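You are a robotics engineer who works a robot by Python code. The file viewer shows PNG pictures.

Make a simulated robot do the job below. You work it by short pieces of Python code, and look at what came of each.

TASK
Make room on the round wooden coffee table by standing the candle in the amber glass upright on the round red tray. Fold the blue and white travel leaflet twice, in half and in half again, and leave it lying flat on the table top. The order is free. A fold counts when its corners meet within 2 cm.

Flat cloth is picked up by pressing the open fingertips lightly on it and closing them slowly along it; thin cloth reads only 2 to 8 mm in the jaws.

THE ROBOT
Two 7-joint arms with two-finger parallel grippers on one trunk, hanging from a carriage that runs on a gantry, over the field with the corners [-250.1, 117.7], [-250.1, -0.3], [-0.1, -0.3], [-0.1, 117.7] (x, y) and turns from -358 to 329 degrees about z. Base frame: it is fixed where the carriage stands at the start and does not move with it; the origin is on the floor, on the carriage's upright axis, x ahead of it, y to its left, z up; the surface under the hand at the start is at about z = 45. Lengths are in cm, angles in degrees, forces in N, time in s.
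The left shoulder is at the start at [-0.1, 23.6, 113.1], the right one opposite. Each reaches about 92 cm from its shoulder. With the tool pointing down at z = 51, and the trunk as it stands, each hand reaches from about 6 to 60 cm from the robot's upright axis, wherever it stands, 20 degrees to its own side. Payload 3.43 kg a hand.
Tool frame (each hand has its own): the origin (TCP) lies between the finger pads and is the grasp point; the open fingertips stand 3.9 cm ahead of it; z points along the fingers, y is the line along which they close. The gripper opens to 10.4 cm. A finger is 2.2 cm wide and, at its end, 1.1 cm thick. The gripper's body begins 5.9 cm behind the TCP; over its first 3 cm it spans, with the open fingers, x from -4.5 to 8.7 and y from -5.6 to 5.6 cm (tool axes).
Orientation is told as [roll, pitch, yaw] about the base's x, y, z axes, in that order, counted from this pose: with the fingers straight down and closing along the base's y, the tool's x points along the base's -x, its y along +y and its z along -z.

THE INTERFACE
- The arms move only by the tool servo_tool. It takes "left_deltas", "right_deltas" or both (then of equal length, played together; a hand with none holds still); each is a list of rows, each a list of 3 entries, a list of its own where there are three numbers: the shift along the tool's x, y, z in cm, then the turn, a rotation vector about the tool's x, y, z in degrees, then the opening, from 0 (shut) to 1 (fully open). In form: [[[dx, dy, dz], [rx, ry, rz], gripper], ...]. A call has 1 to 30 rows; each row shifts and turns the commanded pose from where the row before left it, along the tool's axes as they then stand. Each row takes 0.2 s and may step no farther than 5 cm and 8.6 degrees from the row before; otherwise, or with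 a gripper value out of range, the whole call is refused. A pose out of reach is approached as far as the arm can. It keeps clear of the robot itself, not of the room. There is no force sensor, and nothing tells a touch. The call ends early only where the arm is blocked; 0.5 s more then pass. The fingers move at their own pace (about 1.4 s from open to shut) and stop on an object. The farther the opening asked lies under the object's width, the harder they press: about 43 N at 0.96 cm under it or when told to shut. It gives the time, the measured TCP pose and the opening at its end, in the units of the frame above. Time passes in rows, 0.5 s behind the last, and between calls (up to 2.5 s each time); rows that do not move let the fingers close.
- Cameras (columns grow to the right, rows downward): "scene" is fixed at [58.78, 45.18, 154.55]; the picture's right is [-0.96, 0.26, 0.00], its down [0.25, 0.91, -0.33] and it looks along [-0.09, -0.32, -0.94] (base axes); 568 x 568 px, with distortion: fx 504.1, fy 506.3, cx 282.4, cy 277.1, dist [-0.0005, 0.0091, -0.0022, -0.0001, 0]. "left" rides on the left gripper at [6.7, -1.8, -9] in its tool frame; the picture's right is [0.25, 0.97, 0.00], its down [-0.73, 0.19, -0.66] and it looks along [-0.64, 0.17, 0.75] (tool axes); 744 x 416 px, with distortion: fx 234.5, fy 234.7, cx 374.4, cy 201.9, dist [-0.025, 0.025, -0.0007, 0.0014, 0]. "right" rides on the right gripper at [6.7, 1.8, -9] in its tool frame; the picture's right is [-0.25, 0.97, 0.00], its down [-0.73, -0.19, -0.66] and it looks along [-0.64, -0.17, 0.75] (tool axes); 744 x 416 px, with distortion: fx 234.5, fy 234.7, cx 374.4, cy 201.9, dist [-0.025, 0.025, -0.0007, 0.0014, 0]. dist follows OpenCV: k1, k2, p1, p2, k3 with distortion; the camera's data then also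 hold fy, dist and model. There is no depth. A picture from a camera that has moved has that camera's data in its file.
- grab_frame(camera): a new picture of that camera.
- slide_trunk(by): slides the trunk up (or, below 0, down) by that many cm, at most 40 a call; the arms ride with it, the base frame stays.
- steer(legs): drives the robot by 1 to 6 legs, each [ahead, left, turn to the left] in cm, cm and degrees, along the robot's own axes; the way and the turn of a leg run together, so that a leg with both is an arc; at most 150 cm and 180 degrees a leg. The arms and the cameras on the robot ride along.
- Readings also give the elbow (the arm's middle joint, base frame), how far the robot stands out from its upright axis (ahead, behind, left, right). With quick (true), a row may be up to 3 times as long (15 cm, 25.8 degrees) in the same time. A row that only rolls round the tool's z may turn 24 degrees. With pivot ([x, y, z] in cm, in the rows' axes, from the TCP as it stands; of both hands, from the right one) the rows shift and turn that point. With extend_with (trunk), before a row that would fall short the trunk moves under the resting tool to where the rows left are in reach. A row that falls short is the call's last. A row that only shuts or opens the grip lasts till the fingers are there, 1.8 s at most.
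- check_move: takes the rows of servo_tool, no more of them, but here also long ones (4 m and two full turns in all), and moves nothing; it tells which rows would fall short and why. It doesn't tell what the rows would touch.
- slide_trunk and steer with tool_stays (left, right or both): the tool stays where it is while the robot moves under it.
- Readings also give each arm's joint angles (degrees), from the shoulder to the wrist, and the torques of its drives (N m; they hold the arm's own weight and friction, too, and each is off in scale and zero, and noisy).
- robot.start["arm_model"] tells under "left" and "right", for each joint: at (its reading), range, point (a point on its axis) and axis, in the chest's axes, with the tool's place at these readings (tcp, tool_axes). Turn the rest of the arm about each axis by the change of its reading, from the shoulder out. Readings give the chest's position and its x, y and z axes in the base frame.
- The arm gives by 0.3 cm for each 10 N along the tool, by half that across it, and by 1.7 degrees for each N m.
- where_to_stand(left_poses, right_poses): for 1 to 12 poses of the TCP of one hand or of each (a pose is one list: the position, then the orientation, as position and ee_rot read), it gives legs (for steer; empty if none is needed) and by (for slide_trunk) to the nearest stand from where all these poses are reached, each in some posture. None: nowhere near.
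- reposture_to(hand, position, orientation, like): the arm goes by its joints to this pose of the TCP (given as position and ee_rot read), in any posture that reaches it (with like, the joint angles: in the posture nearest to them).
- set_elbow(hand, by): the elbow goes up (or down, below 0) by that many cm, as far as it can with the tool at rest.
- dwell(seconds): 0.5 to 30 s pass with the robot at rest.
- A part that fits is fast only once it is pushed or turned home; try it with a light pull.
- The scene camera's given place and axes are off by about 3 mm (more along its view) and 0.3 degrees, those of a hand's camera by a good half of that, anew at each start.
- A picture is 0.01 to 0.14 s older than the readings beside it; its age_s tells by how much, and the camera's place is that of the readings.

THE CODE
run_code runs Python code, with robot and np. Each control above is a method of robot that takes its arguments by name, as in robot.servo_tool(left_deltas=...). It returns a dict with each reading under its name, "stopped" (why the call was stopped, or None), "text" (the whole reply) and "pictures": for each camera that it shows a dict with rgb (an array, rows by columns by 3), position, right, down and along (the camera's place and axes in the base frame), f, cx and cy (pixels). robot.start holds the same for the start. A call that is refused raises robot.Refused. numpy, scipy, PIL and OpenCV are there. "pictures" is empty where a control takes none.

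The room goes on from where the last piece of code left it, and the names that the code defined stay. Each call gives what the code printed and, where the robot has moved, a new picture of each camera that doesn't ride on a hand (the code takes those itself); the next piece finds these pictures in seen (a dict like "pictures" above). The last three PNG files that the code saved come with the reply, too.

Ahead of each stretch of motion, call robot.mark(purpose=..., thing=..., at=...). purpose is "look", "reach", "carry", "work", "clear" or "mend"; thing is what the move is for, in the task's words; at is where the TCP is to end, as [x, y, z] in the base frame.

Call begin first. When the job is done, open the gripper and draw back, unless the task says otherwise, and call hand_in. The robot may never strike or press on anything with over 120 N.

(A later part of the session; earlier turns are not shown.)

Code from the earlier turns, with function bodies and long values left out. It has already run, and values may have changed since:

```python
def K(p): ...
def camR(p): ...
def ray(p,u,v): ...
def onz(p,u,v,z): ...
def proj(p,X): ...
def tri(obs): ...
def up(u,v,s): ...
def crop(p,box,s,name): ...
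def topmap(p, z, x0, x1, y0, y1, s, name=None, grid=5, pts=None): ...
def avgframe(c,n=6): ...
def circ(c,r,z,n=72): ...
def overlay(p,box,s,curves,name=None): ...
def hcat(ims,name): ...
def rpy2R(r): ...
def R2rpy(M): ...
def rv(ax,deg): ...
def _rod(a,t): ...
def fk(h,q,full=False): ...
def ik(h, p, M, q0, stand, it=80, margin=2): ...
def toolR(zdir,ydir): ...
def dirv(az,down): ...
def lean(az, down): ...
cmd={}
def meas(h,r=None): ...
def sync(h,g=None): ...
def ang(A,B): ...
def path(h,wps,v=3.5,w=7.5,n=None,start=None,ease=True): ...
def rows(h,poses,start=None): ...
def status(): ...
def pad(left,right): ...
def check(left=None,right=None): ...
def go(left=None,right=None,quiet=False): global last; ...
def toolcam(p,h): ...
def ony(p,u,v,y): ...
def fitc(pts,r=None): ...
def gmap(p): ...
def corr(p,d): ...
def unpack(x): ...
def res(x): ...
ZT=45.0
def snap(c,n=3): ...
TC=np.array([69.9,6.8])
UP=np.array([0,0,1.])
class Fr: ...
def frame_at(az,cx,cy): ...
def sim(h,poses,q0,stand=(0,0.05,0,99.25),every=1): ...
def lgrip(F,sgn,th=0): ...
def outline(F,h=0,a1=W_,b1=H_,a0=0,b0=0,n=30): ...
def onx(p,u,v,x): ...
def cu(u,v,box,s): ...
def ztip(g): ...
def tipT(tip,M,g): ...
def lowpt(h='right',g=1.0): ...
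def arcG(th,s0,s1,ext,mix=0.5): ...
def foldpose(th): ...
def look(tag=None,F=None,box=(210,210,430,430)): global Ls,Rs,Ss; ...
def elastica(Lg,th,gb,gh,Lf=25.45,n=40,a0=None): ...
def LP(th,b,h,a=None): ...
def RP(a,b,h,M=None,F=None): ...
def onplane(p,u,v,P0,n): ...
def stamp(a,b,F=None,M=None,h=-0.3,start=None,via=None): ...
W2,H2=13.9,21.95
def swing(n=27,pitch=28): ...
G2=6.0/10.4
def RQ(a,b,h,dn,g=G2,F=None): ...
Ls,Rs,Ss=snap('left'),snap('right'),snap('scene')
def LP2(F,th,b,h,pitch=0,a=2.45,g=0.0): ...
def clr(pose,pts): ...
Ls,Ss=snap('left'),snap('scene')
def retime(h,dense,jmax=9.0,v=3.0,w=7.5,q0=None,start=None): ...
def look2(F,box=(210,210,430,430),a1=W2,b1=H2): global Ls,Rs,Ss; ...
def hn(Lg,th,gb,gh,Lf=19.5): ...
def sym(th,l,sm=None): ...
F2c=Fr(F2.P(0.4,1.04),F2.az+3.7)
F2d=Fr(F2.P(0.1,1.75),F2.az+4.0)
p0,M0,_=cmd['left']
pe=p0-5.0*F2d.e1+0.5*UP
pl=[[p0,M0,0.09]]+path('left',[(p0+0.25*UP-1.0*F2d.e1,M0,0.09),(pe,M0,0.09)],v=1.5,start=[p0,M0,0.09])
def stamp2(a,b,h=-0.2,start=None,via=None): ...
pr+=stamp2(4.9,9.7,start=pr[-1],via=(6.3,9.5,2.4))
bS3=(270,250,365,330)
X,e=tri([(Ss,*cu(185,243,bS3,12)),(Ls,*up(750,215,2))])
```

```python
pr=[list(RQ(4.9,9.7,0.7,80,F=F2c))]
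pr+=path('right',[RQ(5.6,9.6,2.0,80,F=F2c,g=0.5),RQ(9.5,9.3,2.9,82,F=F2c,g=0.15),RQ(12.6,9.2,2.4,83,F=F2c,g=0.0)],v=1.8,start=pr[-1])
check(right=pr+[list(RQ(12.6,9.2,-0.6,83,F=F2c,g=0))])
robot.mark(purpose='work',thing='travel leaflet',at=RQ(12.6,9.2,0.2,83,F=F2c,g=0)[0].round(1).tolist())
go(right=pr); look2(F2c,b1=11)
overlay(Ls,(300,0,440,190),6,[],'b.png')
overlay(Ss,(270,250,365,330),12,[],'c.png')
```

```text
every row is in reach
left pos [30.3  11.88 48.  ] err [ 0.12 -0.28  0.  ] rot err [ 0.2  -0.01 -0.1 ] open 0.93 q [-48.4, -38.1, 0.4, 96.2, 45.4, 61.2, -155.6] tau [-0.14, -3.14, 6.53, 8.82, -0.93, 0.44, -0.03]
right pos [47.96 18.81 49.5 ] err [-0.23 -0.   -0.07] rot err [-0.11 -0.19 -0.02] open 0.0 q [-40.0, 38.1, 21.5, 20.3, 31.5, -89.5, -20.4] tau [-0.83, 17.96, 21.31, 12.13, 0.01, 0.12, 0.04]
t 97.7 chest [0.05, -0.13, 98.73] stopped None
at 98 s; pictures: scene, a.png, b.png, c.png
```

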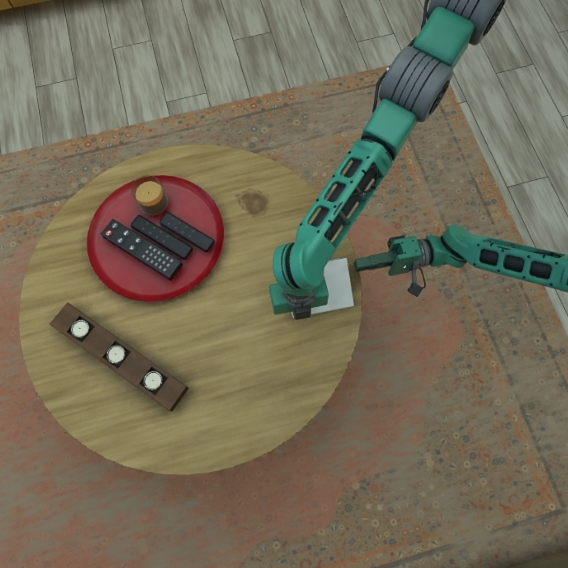

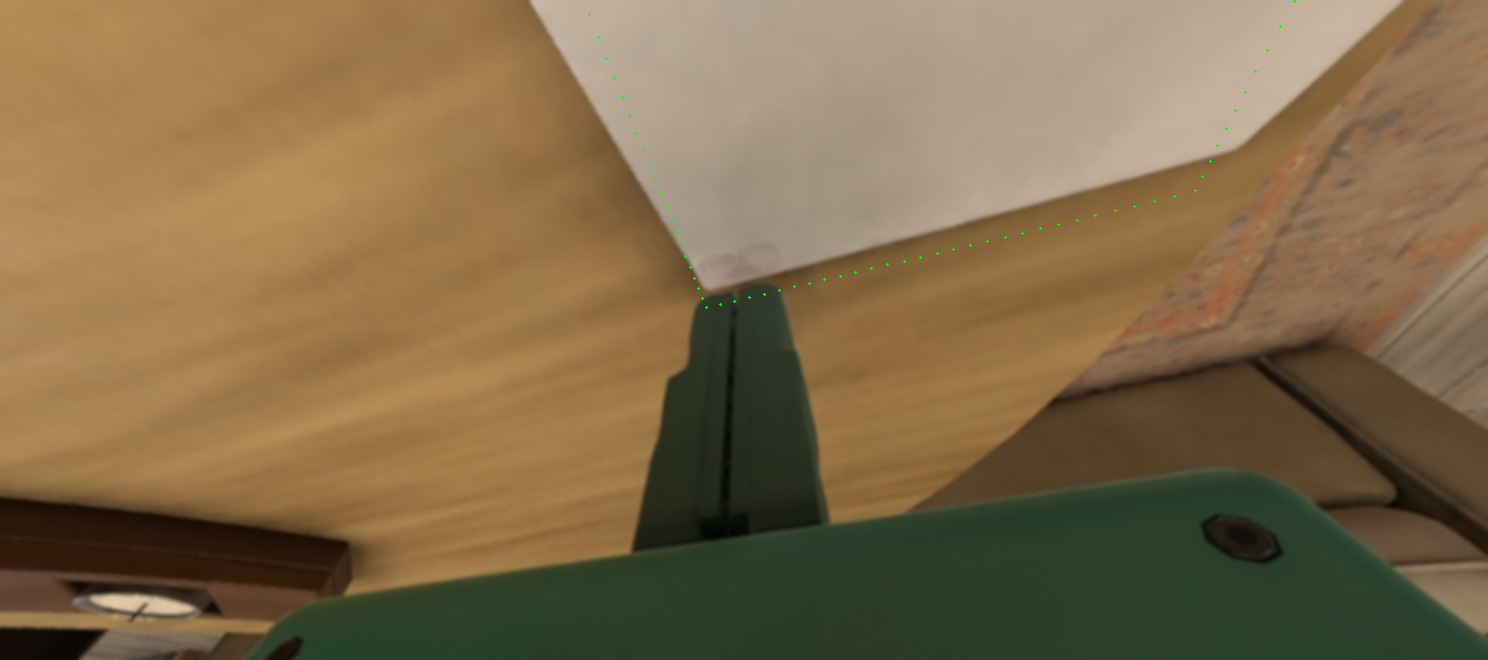

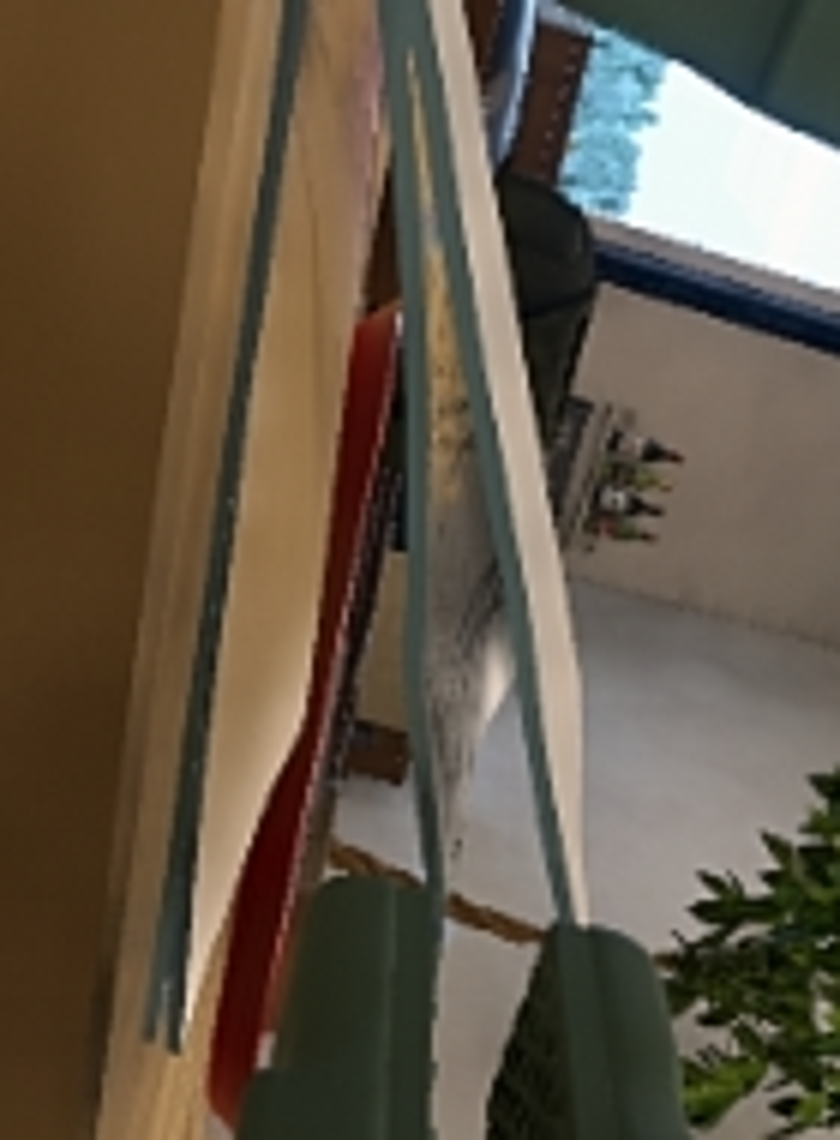

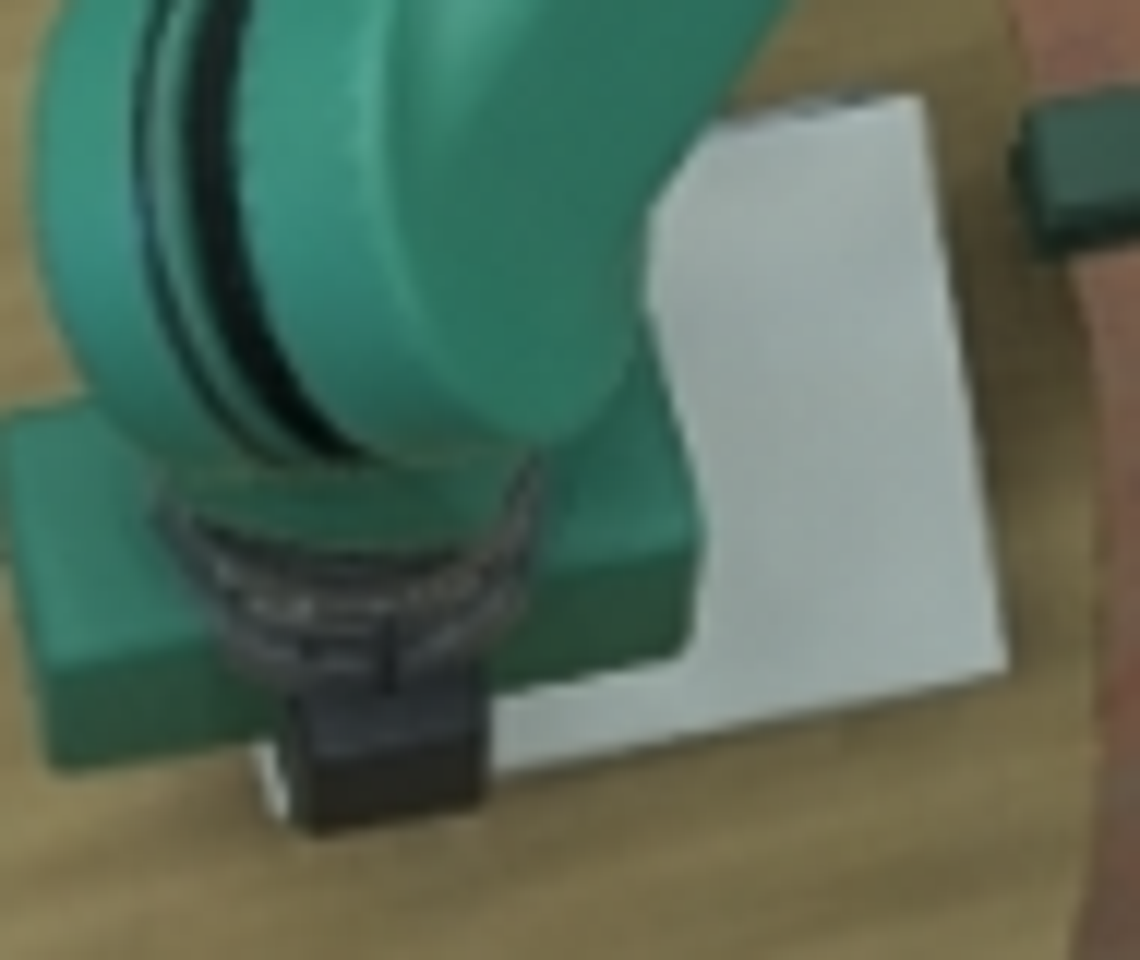

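```python
bL=(300,0,440,190)
def edgeL(uv,a=-0.3,box=bL,s=6): return F2c.loc(onplane(Ls,*cu(*uv,box,s),F2c.P(a,0),F2c.e1))
print('top edge',[edgeL(q) for q in[(565,920),(510,570),(440,150),(420,10)]],'inner',[edgeL(q) for q in[(432,880),(412,650),(400,200)]],'low',edgeL((155,1040)))
print('far top',edgeL((580,680),13.5))
print('nose',[F2c.loc(onz(Rs,*up(*q,2),ZT+.5)) for q in[(708,291),(850,253),(1000,213),(1238,149)]])
def RZ(a,b,h,dn=83): return list(RQ(a,b,h,dn,F=F2c,g=0.0))
pr=[RZ(12.8,9.25,h) for h in(1.7,1.0,0.5,0.1,-0.2,-0.5,-0.6,-0.6,-0.6)]
go(right=pr); print([F2c.loc(x) for x in lowpt(g=0)]); look2(F2c,b1=11)
overlay(Ls,bL,6,[],'b.png')
overlay(Ss,(270,250,365,330),12,[],'c.png')
```

```text
top edge [array([-0.3 ,  1.63,  4.32]), array([-0.3 ,  4.96,  2.76]), array([-0.3 ,  7.8 ,  1.38]), array([-0.3 ,  8.56,  1.04])] inner [array([-0.3 ,  1.74,  2.81]), array([-0.3 ,  4.03,  2.05]), array([-0.3 ,  7.42,  1.15])] low [-0.3  -1.02  0.18]
far top [13.5  -0.43  6.16]
nose [array([13.57, 10.24,  0.5 ]), array([ 9.24, 10.13,  0.5 ]), array([ 5.16, 10.02,  0.5 ]), array([-0.26,  9.94,  0.5 ])]
left pos [30.3  11.88 47.98] err [ 0.12 -0.28 -0.02] rot err [ 0.2  -0.01 -0.1 ] open 0.93 q [-48.4, -38.1, 0.4, 96.1, 45.4, 61.2, -155.5] tau [-0.53, -3.5, 5.93, 8.76, -0.89, 0.51, -0.04]
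right pos [48.42 18.96 47.22] err [0.03 0.11 0.65] rot err [-0.32 -0.27 -0.04] open 0.0 q [-40.0, 46.6, 11.1, 16.7, 28.8, -82.4, -23.7] tau [0.51, 13.93, 13.36, 6.89, -0.01, 0.52, 0.12]
t 99.6 chest [0.04, -0.13, 98.74] stopped None
[array([13.33, 11.54,  0.31]), array([12.33, 11.54,  0.31]), array([13.33,  9.35,  0.06]), array([12.33,  9.35,  0.05])]
at 100 s; pictures: scene, a.png, b.png, c.png
```

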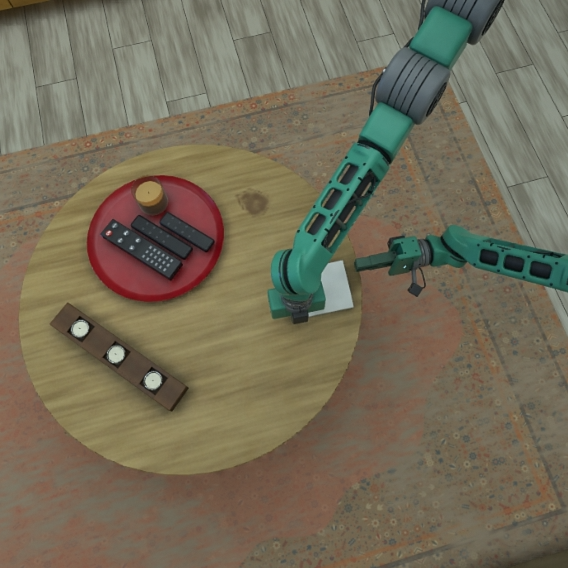

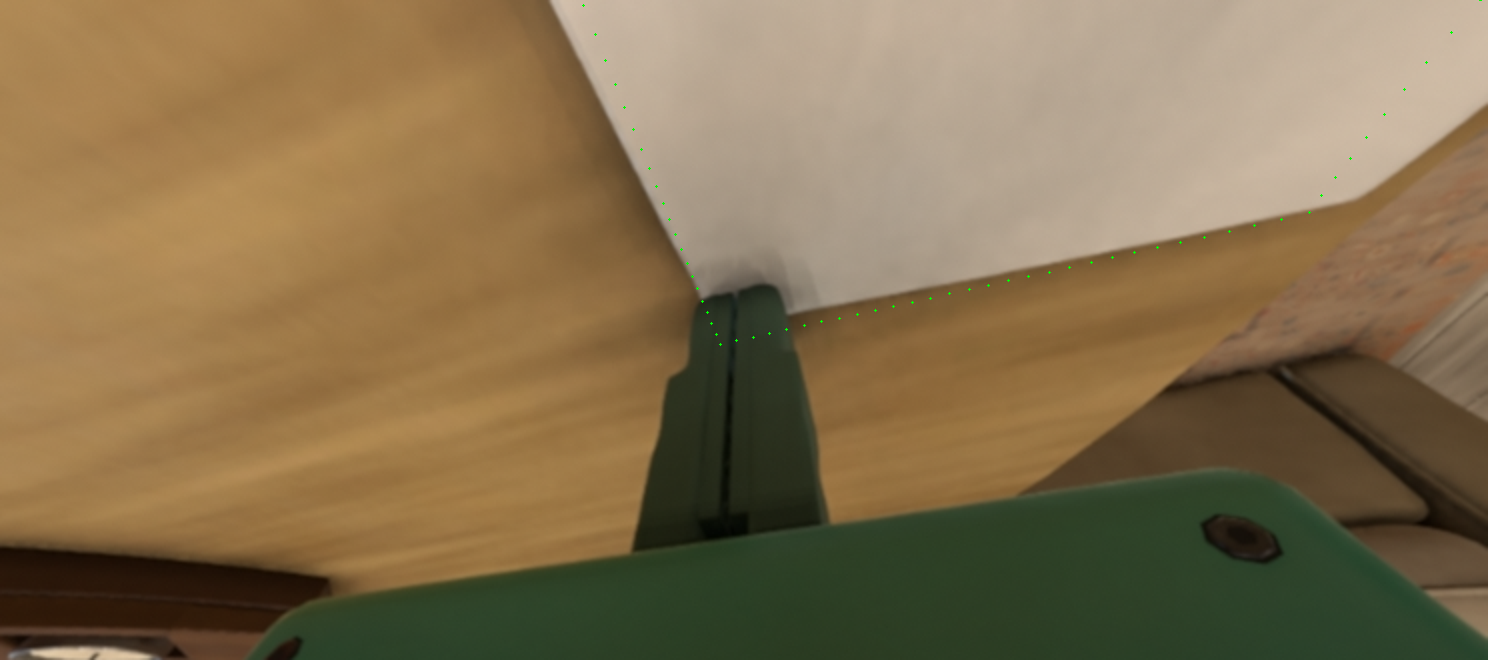

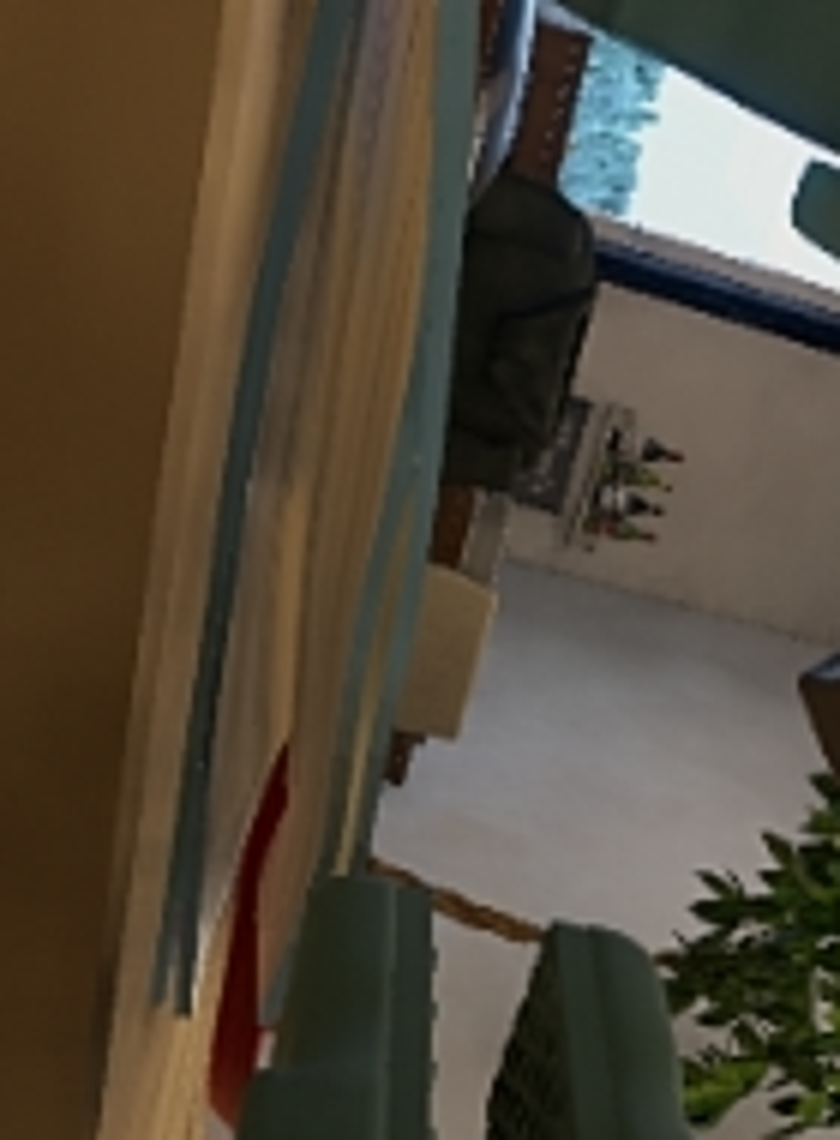

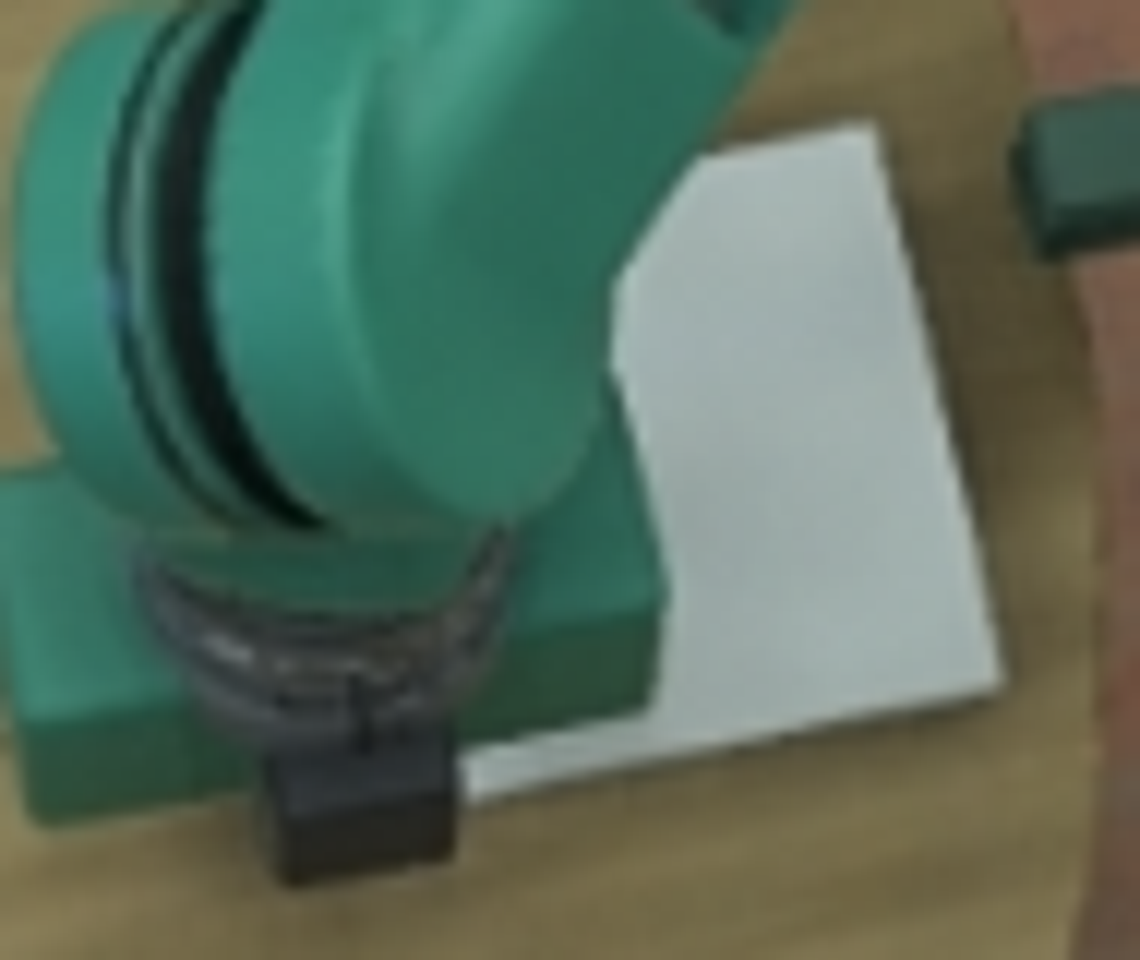

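```python
pr=[RZ(12.8,9.25,0.3),RZ(12.7,9.25,1.2),RZ(11.8,9.25,2.0),RZ(10.6,9.25,2.2)]
go(right=pr); look2(F2c,b1=11)
overlay(Ls,bL,6,[],'b.png')
overlay(Ss,(270,250,365,330),12,[],'c.png')
```

```text
left pos [30.29 11.88 48.  ] err [ 0.11 -0.28  0.  ] rot err [ 0.3  -0.02 -0.1 ] open 0.93 q [-48.4, -38.2, 0.4, 96.2, 45.4, 61.2, -155.5] tau [-0.99, -2.59, 6.34, 8.57, -0.82, 0.58, -0.03]
right pos [46.02 19.06 49.24] err [-0.18  0.05 -0.13] rot err [-0.21 -0.18 -0.02] open 0.0 q [-41.4, 31.4, 27.3, 22.8, 32.0, -91.3, -18.1] tau [0.17, 18.21, 21.14, 11.71, 0.23, 0.01, -0.04]
t 101.0 chest [0.05, -0.14, 98.73] stopped None
at 101 s; pictures: scene, a.png, b.png, c.png
```

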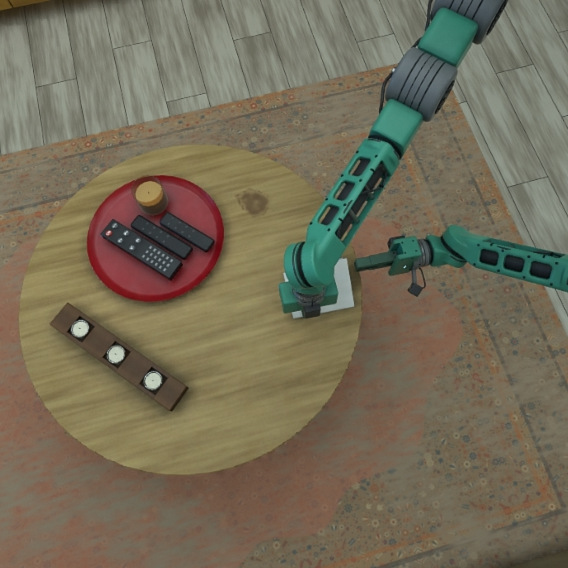

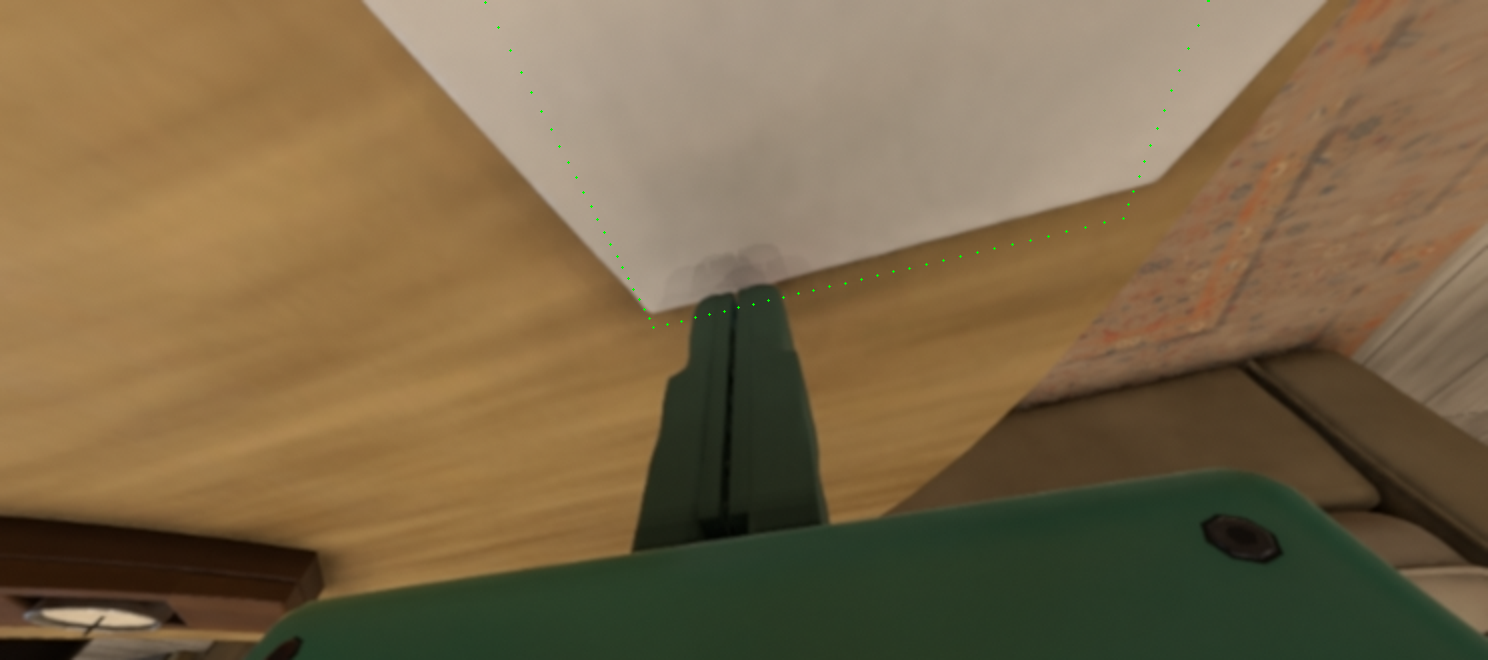

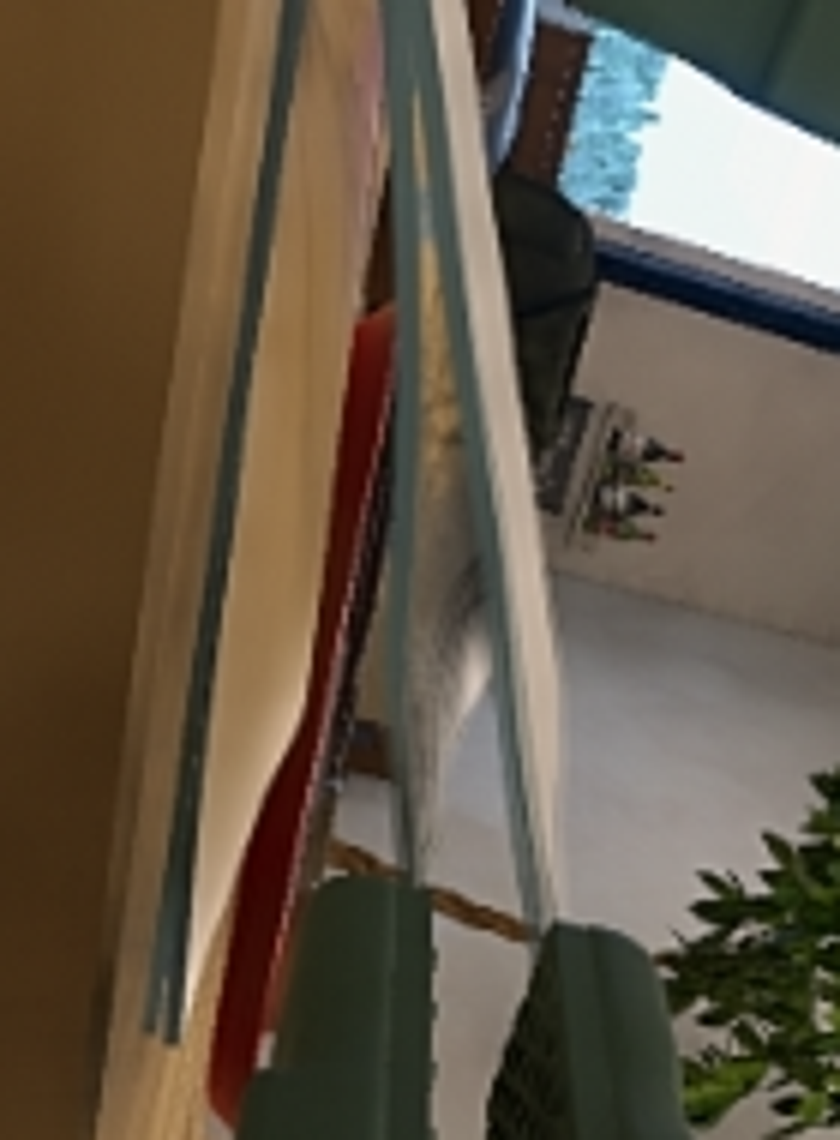

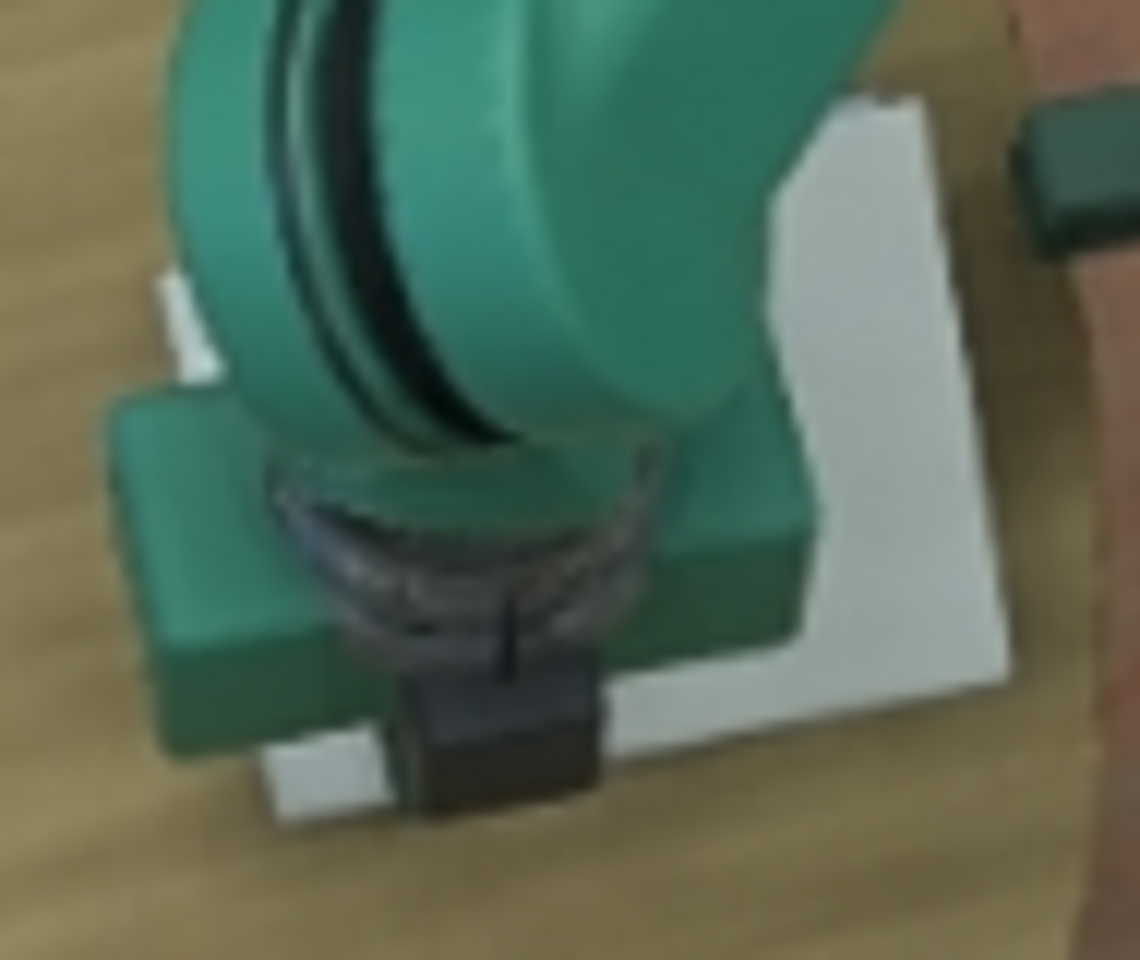

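```python
def nose_b(a): return 10.03+0.024*a
def dab(a,db=0.8,h=-0.6,hold=2,up_=1.3):
    b=nose_b(a)-db
    return [RZ(a,b,x) for x in[0.9,0.2,-0.3]+[h]*hold+[0.4]]+[RZ(a-0.9,b,up_)]
pr=dab(10.6)+dab(8.4)+dab(6.2)+[RZ(4.2,9.3,2.0)]
go(right=pr); look2(F2c,b1=11)
overlay(Ls,bL,6,[],'b.png')
overlay(Ss,(270,250,365,330),12,[],'c.png')
```

```text
left pos [30.28 11.85 48.  ] err [ 0.1  -0.31  0.  ] rot err [ 0.2  -0.01 -0.2 ] open 0.93 q [-48.3, -38.2, 0.4, 96.2, 45.4, 61.1, -155.5] tau [-1.45, -2.65, 6.45, 8.36, -0.79, 0.58, -0.02]
right pos [39.75 19.5  49.14] err [-0.07 -0.04 -0.03] rot err [-0.21 -0.18 -0.02] open 0.0 q [-46.0, 14.0, 40.5, 31.5, 33.7, -96.6, -10.8] tau [-0.04, 15.83, 20.98, 12.33, 0.19, -0.02, 0.04]
t 106.2 chest [0.03, -0.16, 98.73] stopped None
at 107 s; pictures: scene, a.png, b.png, c.png
```

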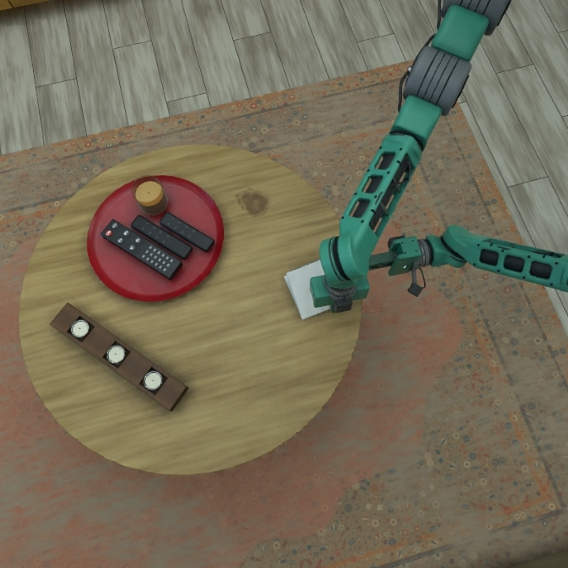

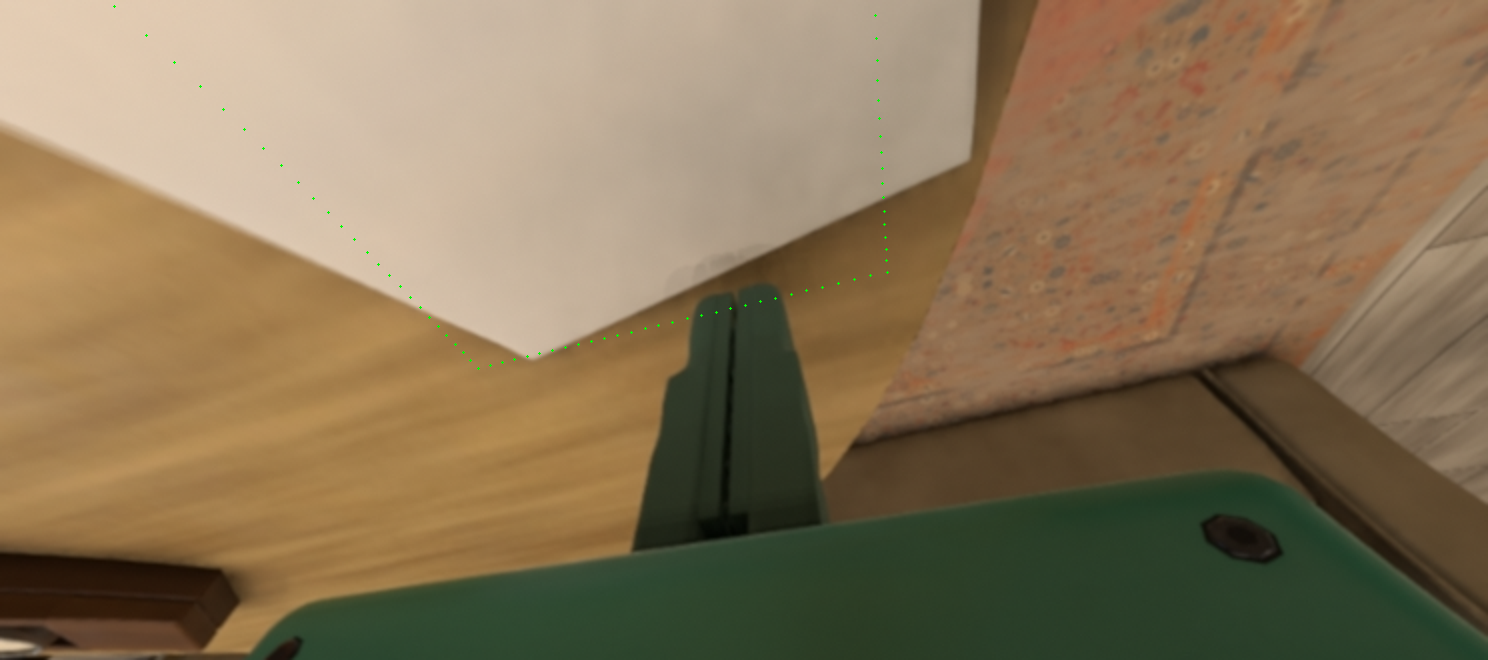

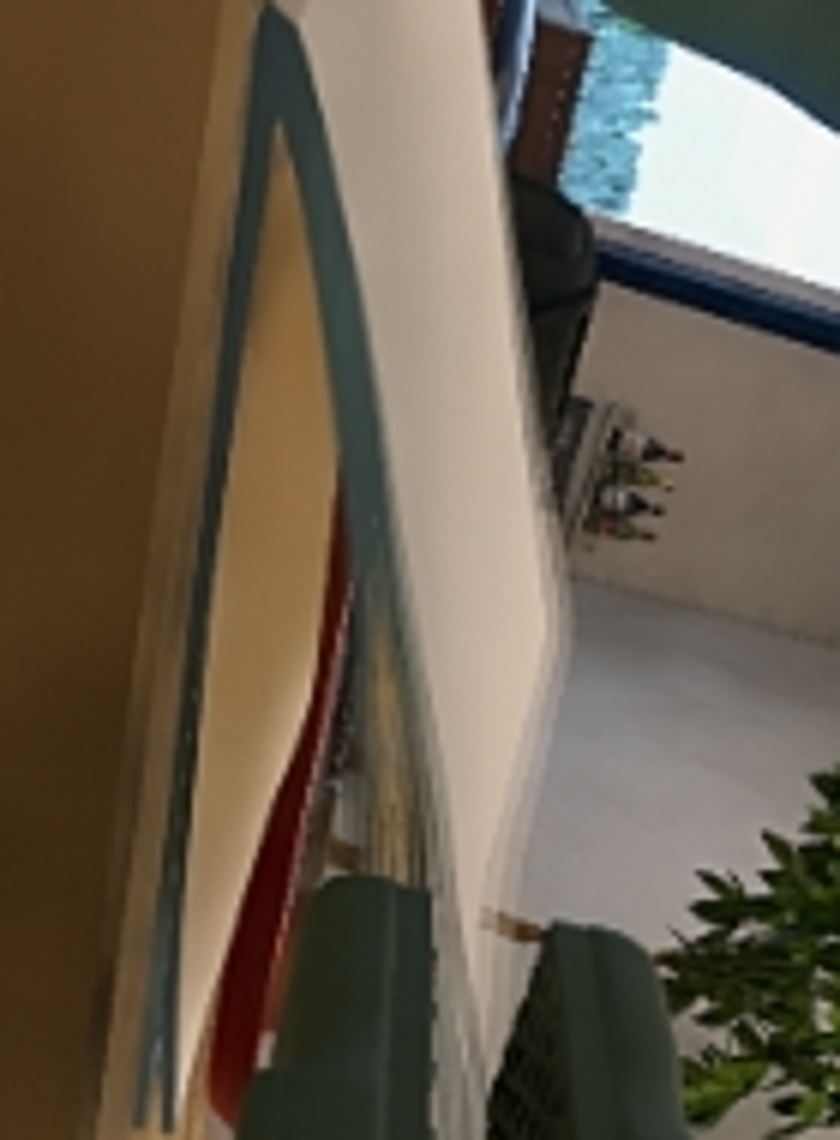

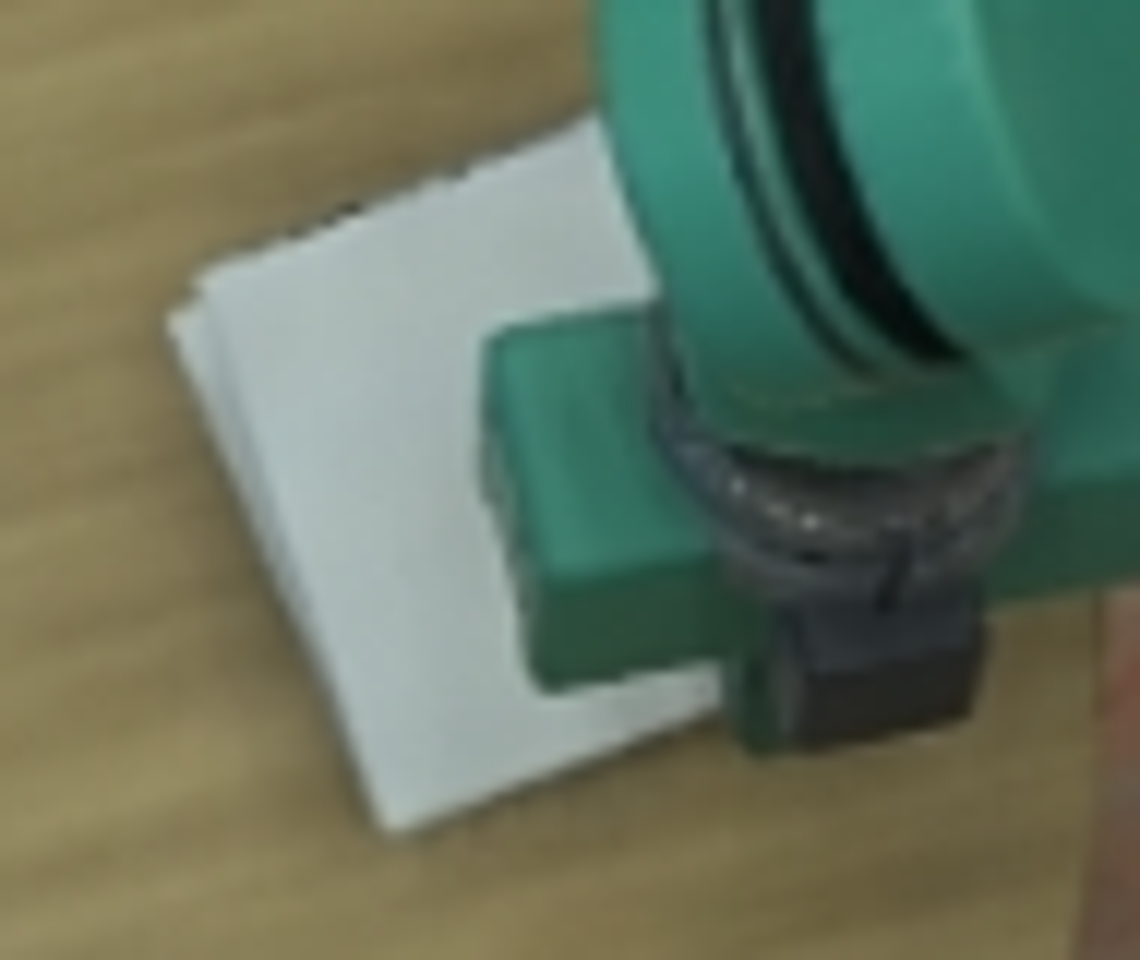

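```python
Ls,Rs,Ss=snap('left',4),snap('right',2),snap('scene',4)
n1,n2=onz(Rs,*up(970,160,2),ZT+.3),onz(Rs,*up(531,359,2),ZT+.3)
def packet(n1,n2):
    d=n2-n1; az=np.degrees(np.arctan2(d[1],d[0])); Fp=Fr(n1,az); return Fr(Fp.P(0,-10.95),az),np.linalg.norm(d)
F3,w=packet(n1,n2); print(F3.A,F3.az,w,[round(39-np.hypot(*(F3.P(a,b)[:2]-TC)),1) for a,b in[(0,0),(0,11)]])
print('low far',F3.loc(onz(Ss,*cu(167,320,bS3,12),ZT+.3)))
bL=(300,0,440,220)
overlay(Ls,bL,6,[],'b.png'); overlay(Ss,bS3,12,[],'c.png'); overlay(Rs,(0,0,744,330),2,[outline(F3,.3,W2,10.95)],'a.png')
```

```text
[34.73  7.28 45.  ] 6.93346871336287 14.175780579514269 [np.float64(3.8), np.float64(0.8)]
low far [14.03  0.06  0.3 ]
at 107 s; pictures: b.png, c.png, a.png
```

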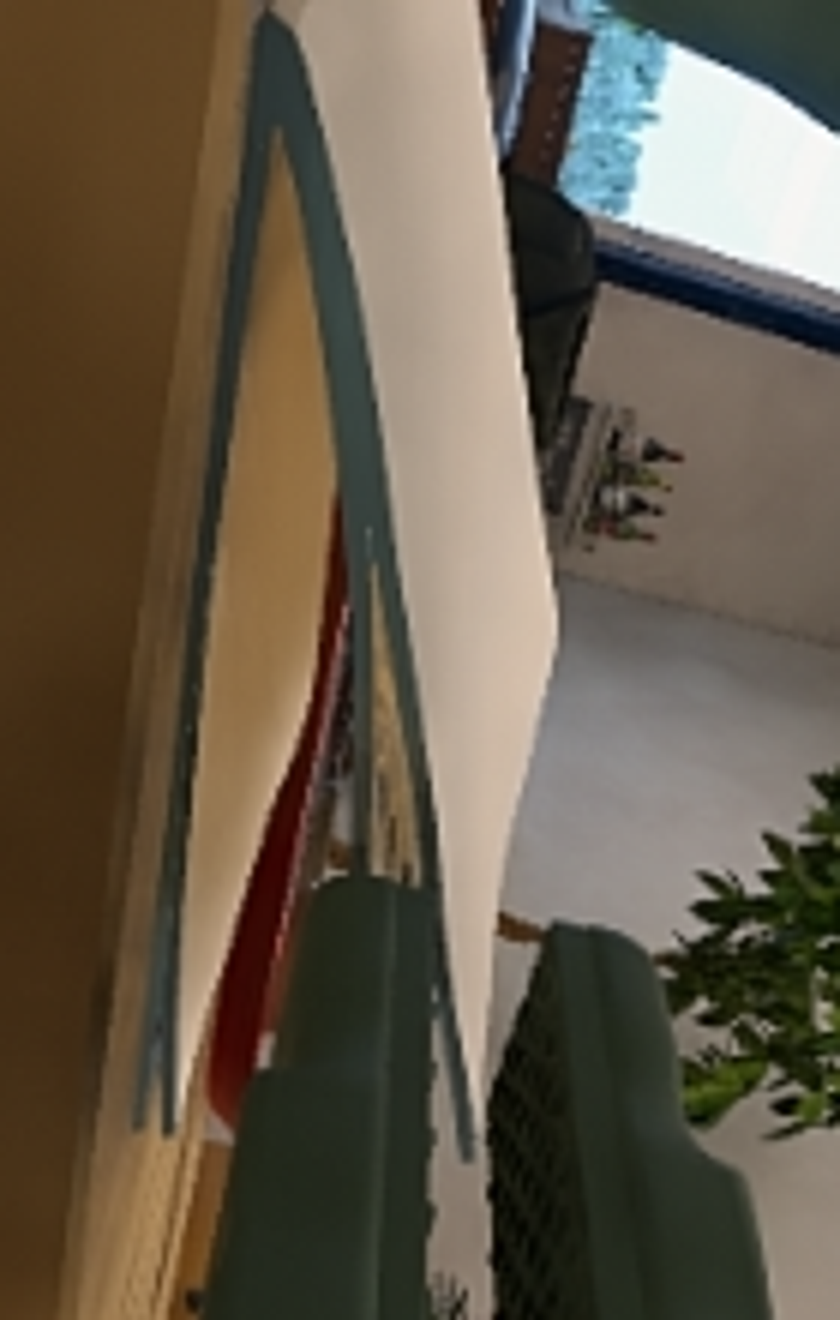

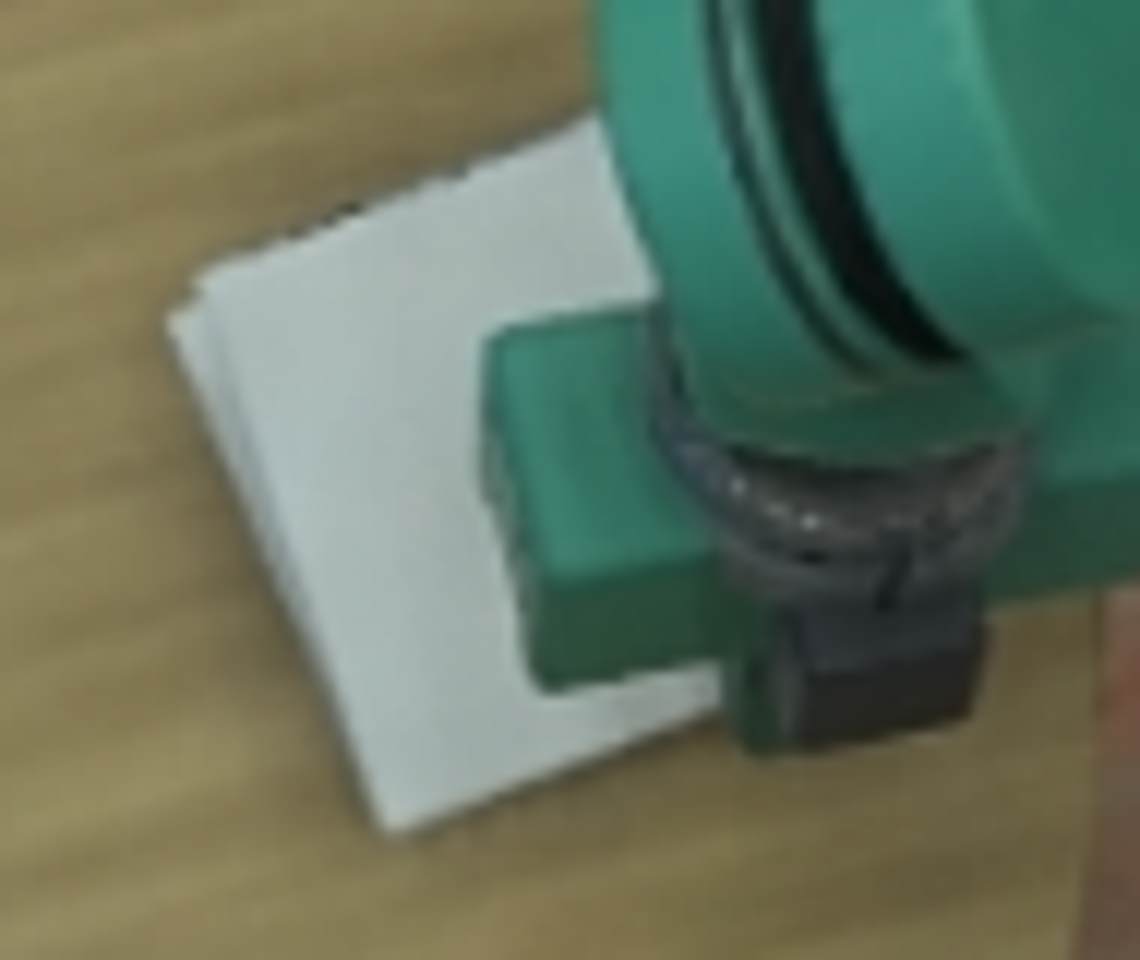

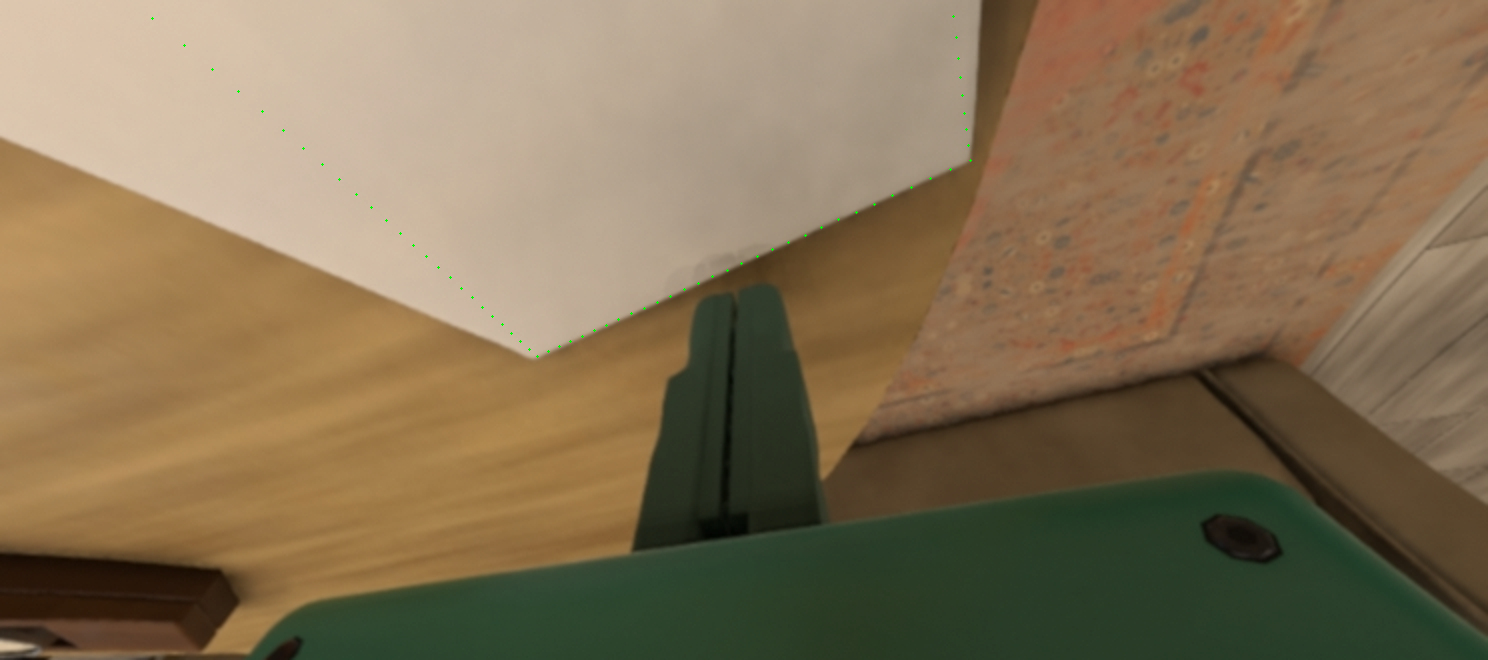

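```python
def eL(uv,F,a=0.0,box=None,s=6): return F.loc(onplane(Ls,*cu(*uv,box or bL,s),F.P(a,0),F.e1))
X,e=tri([(Ss,*cu(200,277,bS3,12)),(Ls,*cu(558,635,bL,6))]); print('top far',F3.loc(X),e)
print('apex',eL((268,12),F3))
print('top',[eL(q,F3) for q in[(298,45),(345,220),(385,450),(420,720),(472,1160)]])
print('inner',[eL(q,F3) for q in[(280,130),(320,320),(345,520),(355,700),(362,870)]])
print('low',[eL(q,F3) for q in[(255,40),(230,240),(195,550),(133,1130),(167,1135)]])
```

```text
top far [13.56  0.67  5.26] [0.47, 0.47]
apex [ 0.   11.    0.13]
top [array([ 0.  , 10.89,  0.34]), array([ 0.  , 10.02,  0.81]), array([0.  , 8.58, 1.41]), array([0.  , 6.32, 2.21]), array([0.  , 0.43, 4.25])]
inner [array([-0.  , 10.42,  0.29]), array([0.  , 9.36, 0.75]), array([-0.  ,  7.95,  1.2 ]), array([-0.  ,  6.36,  1.6 ]), array([0.  , 4.5 , 2.03])]
low [array([ 0.  , 10.85,  0.06]), array([0.  , 9.7 , 0.04]), array([-0.  ,  7.38,  0.03]), array([ 0.  , -0.27,  0.03]), array([-0.  , -0.24,  0.45])]
at 107 s; pictures: none, as the robot has not moved
```

```python
def RZ(a,b,h,dn=83,F=None,g=0.0): return list(RQ(a,b,h,dn,F=F or F3,g=g))
robot.mark(purpose='work',thing='travel leaflet',at=RZ(12.8,10.2,0.1)[0].round(1).tolist())
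pr=path('right',[RZ(8.5,10.8,2.9),RZ(12.8,10.15,2.3)],v=2.5)+[RZ(12.8,10.15,h) for h in(1.4,0.7,0.2,-0.3,-0.7,-1.0,-1.2)]
check(right=pr)
r=go(right=pr); print([F3.loc(x) for x in lowpt(g=0)])
if not r['stopped']:
    last=robot.dwell(seconds=4); status()
look2(F3,b1=11); overlay(Ls,bL,6,[],'b.png'); overlay(Ss,bS3,12,[],'c.png')
```

```text
every row is in reach
left pos [30.29 11.85 47.97] err [ 0.11 -0.31 -0.03] rot err [ 0.3  -0.02 -0.2 ] open 0.93 q [-48.4, -38.1, 0.4, 96.1, 45.3, 61.2, -155.5] tau [-0.54, -3.63, 5.82, 8.93, -0.89, 0.44, -0.02]
right pos [46.34 20.02 47.2 ] err [0.23 0.28 1.23] rot err [-0.54 -0.56 -0.19] open 0.0 q [-41.8, 42.3, 15.8, 17.6, 30.1, -85.1, -31.9] tau [-0.22, 9.17, 7.26, 2.43, -0.13, 1.28, -0.11]
t 109.4 chest [0.03, -0.15, 98.75] stopped None
[array([13.59, 12.56,  0.29]), array([12.59, 12.56,  0.28]), array([13.58, 10.37,  0.04]), array([12.58, 10.38,  0.04])]
left pos [30.41 11.91 48.11] err [ 0.23 -0.25  0.11] rot err [ 0.3  -0.02 -0.2 ] open 0.93 q [-48.4, -38.1, 0.4, 96.2, 45.4, 61.2, -155.5] tau [-0.39, -2.91, 6.25, 8.39, -0.92, 0.51, -0.05]
right pos [46.35 20.03 47.2 ] err [0.24 0.29 1.23] rot err [-0.55 -0.47 -0.18] open 0.0 q [-41.8, 42.4, 15.7, 17.6, 30.2, -85.1, -31.9] tau [0.96, 9.09, 8.1, 3.18, -0.41, 1.0, -0.03]
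t 113.4 chest [0.06, -0.16, 98.74] stopped None
at 113 s; pictures: scene, a.png, b.png, c.png
```

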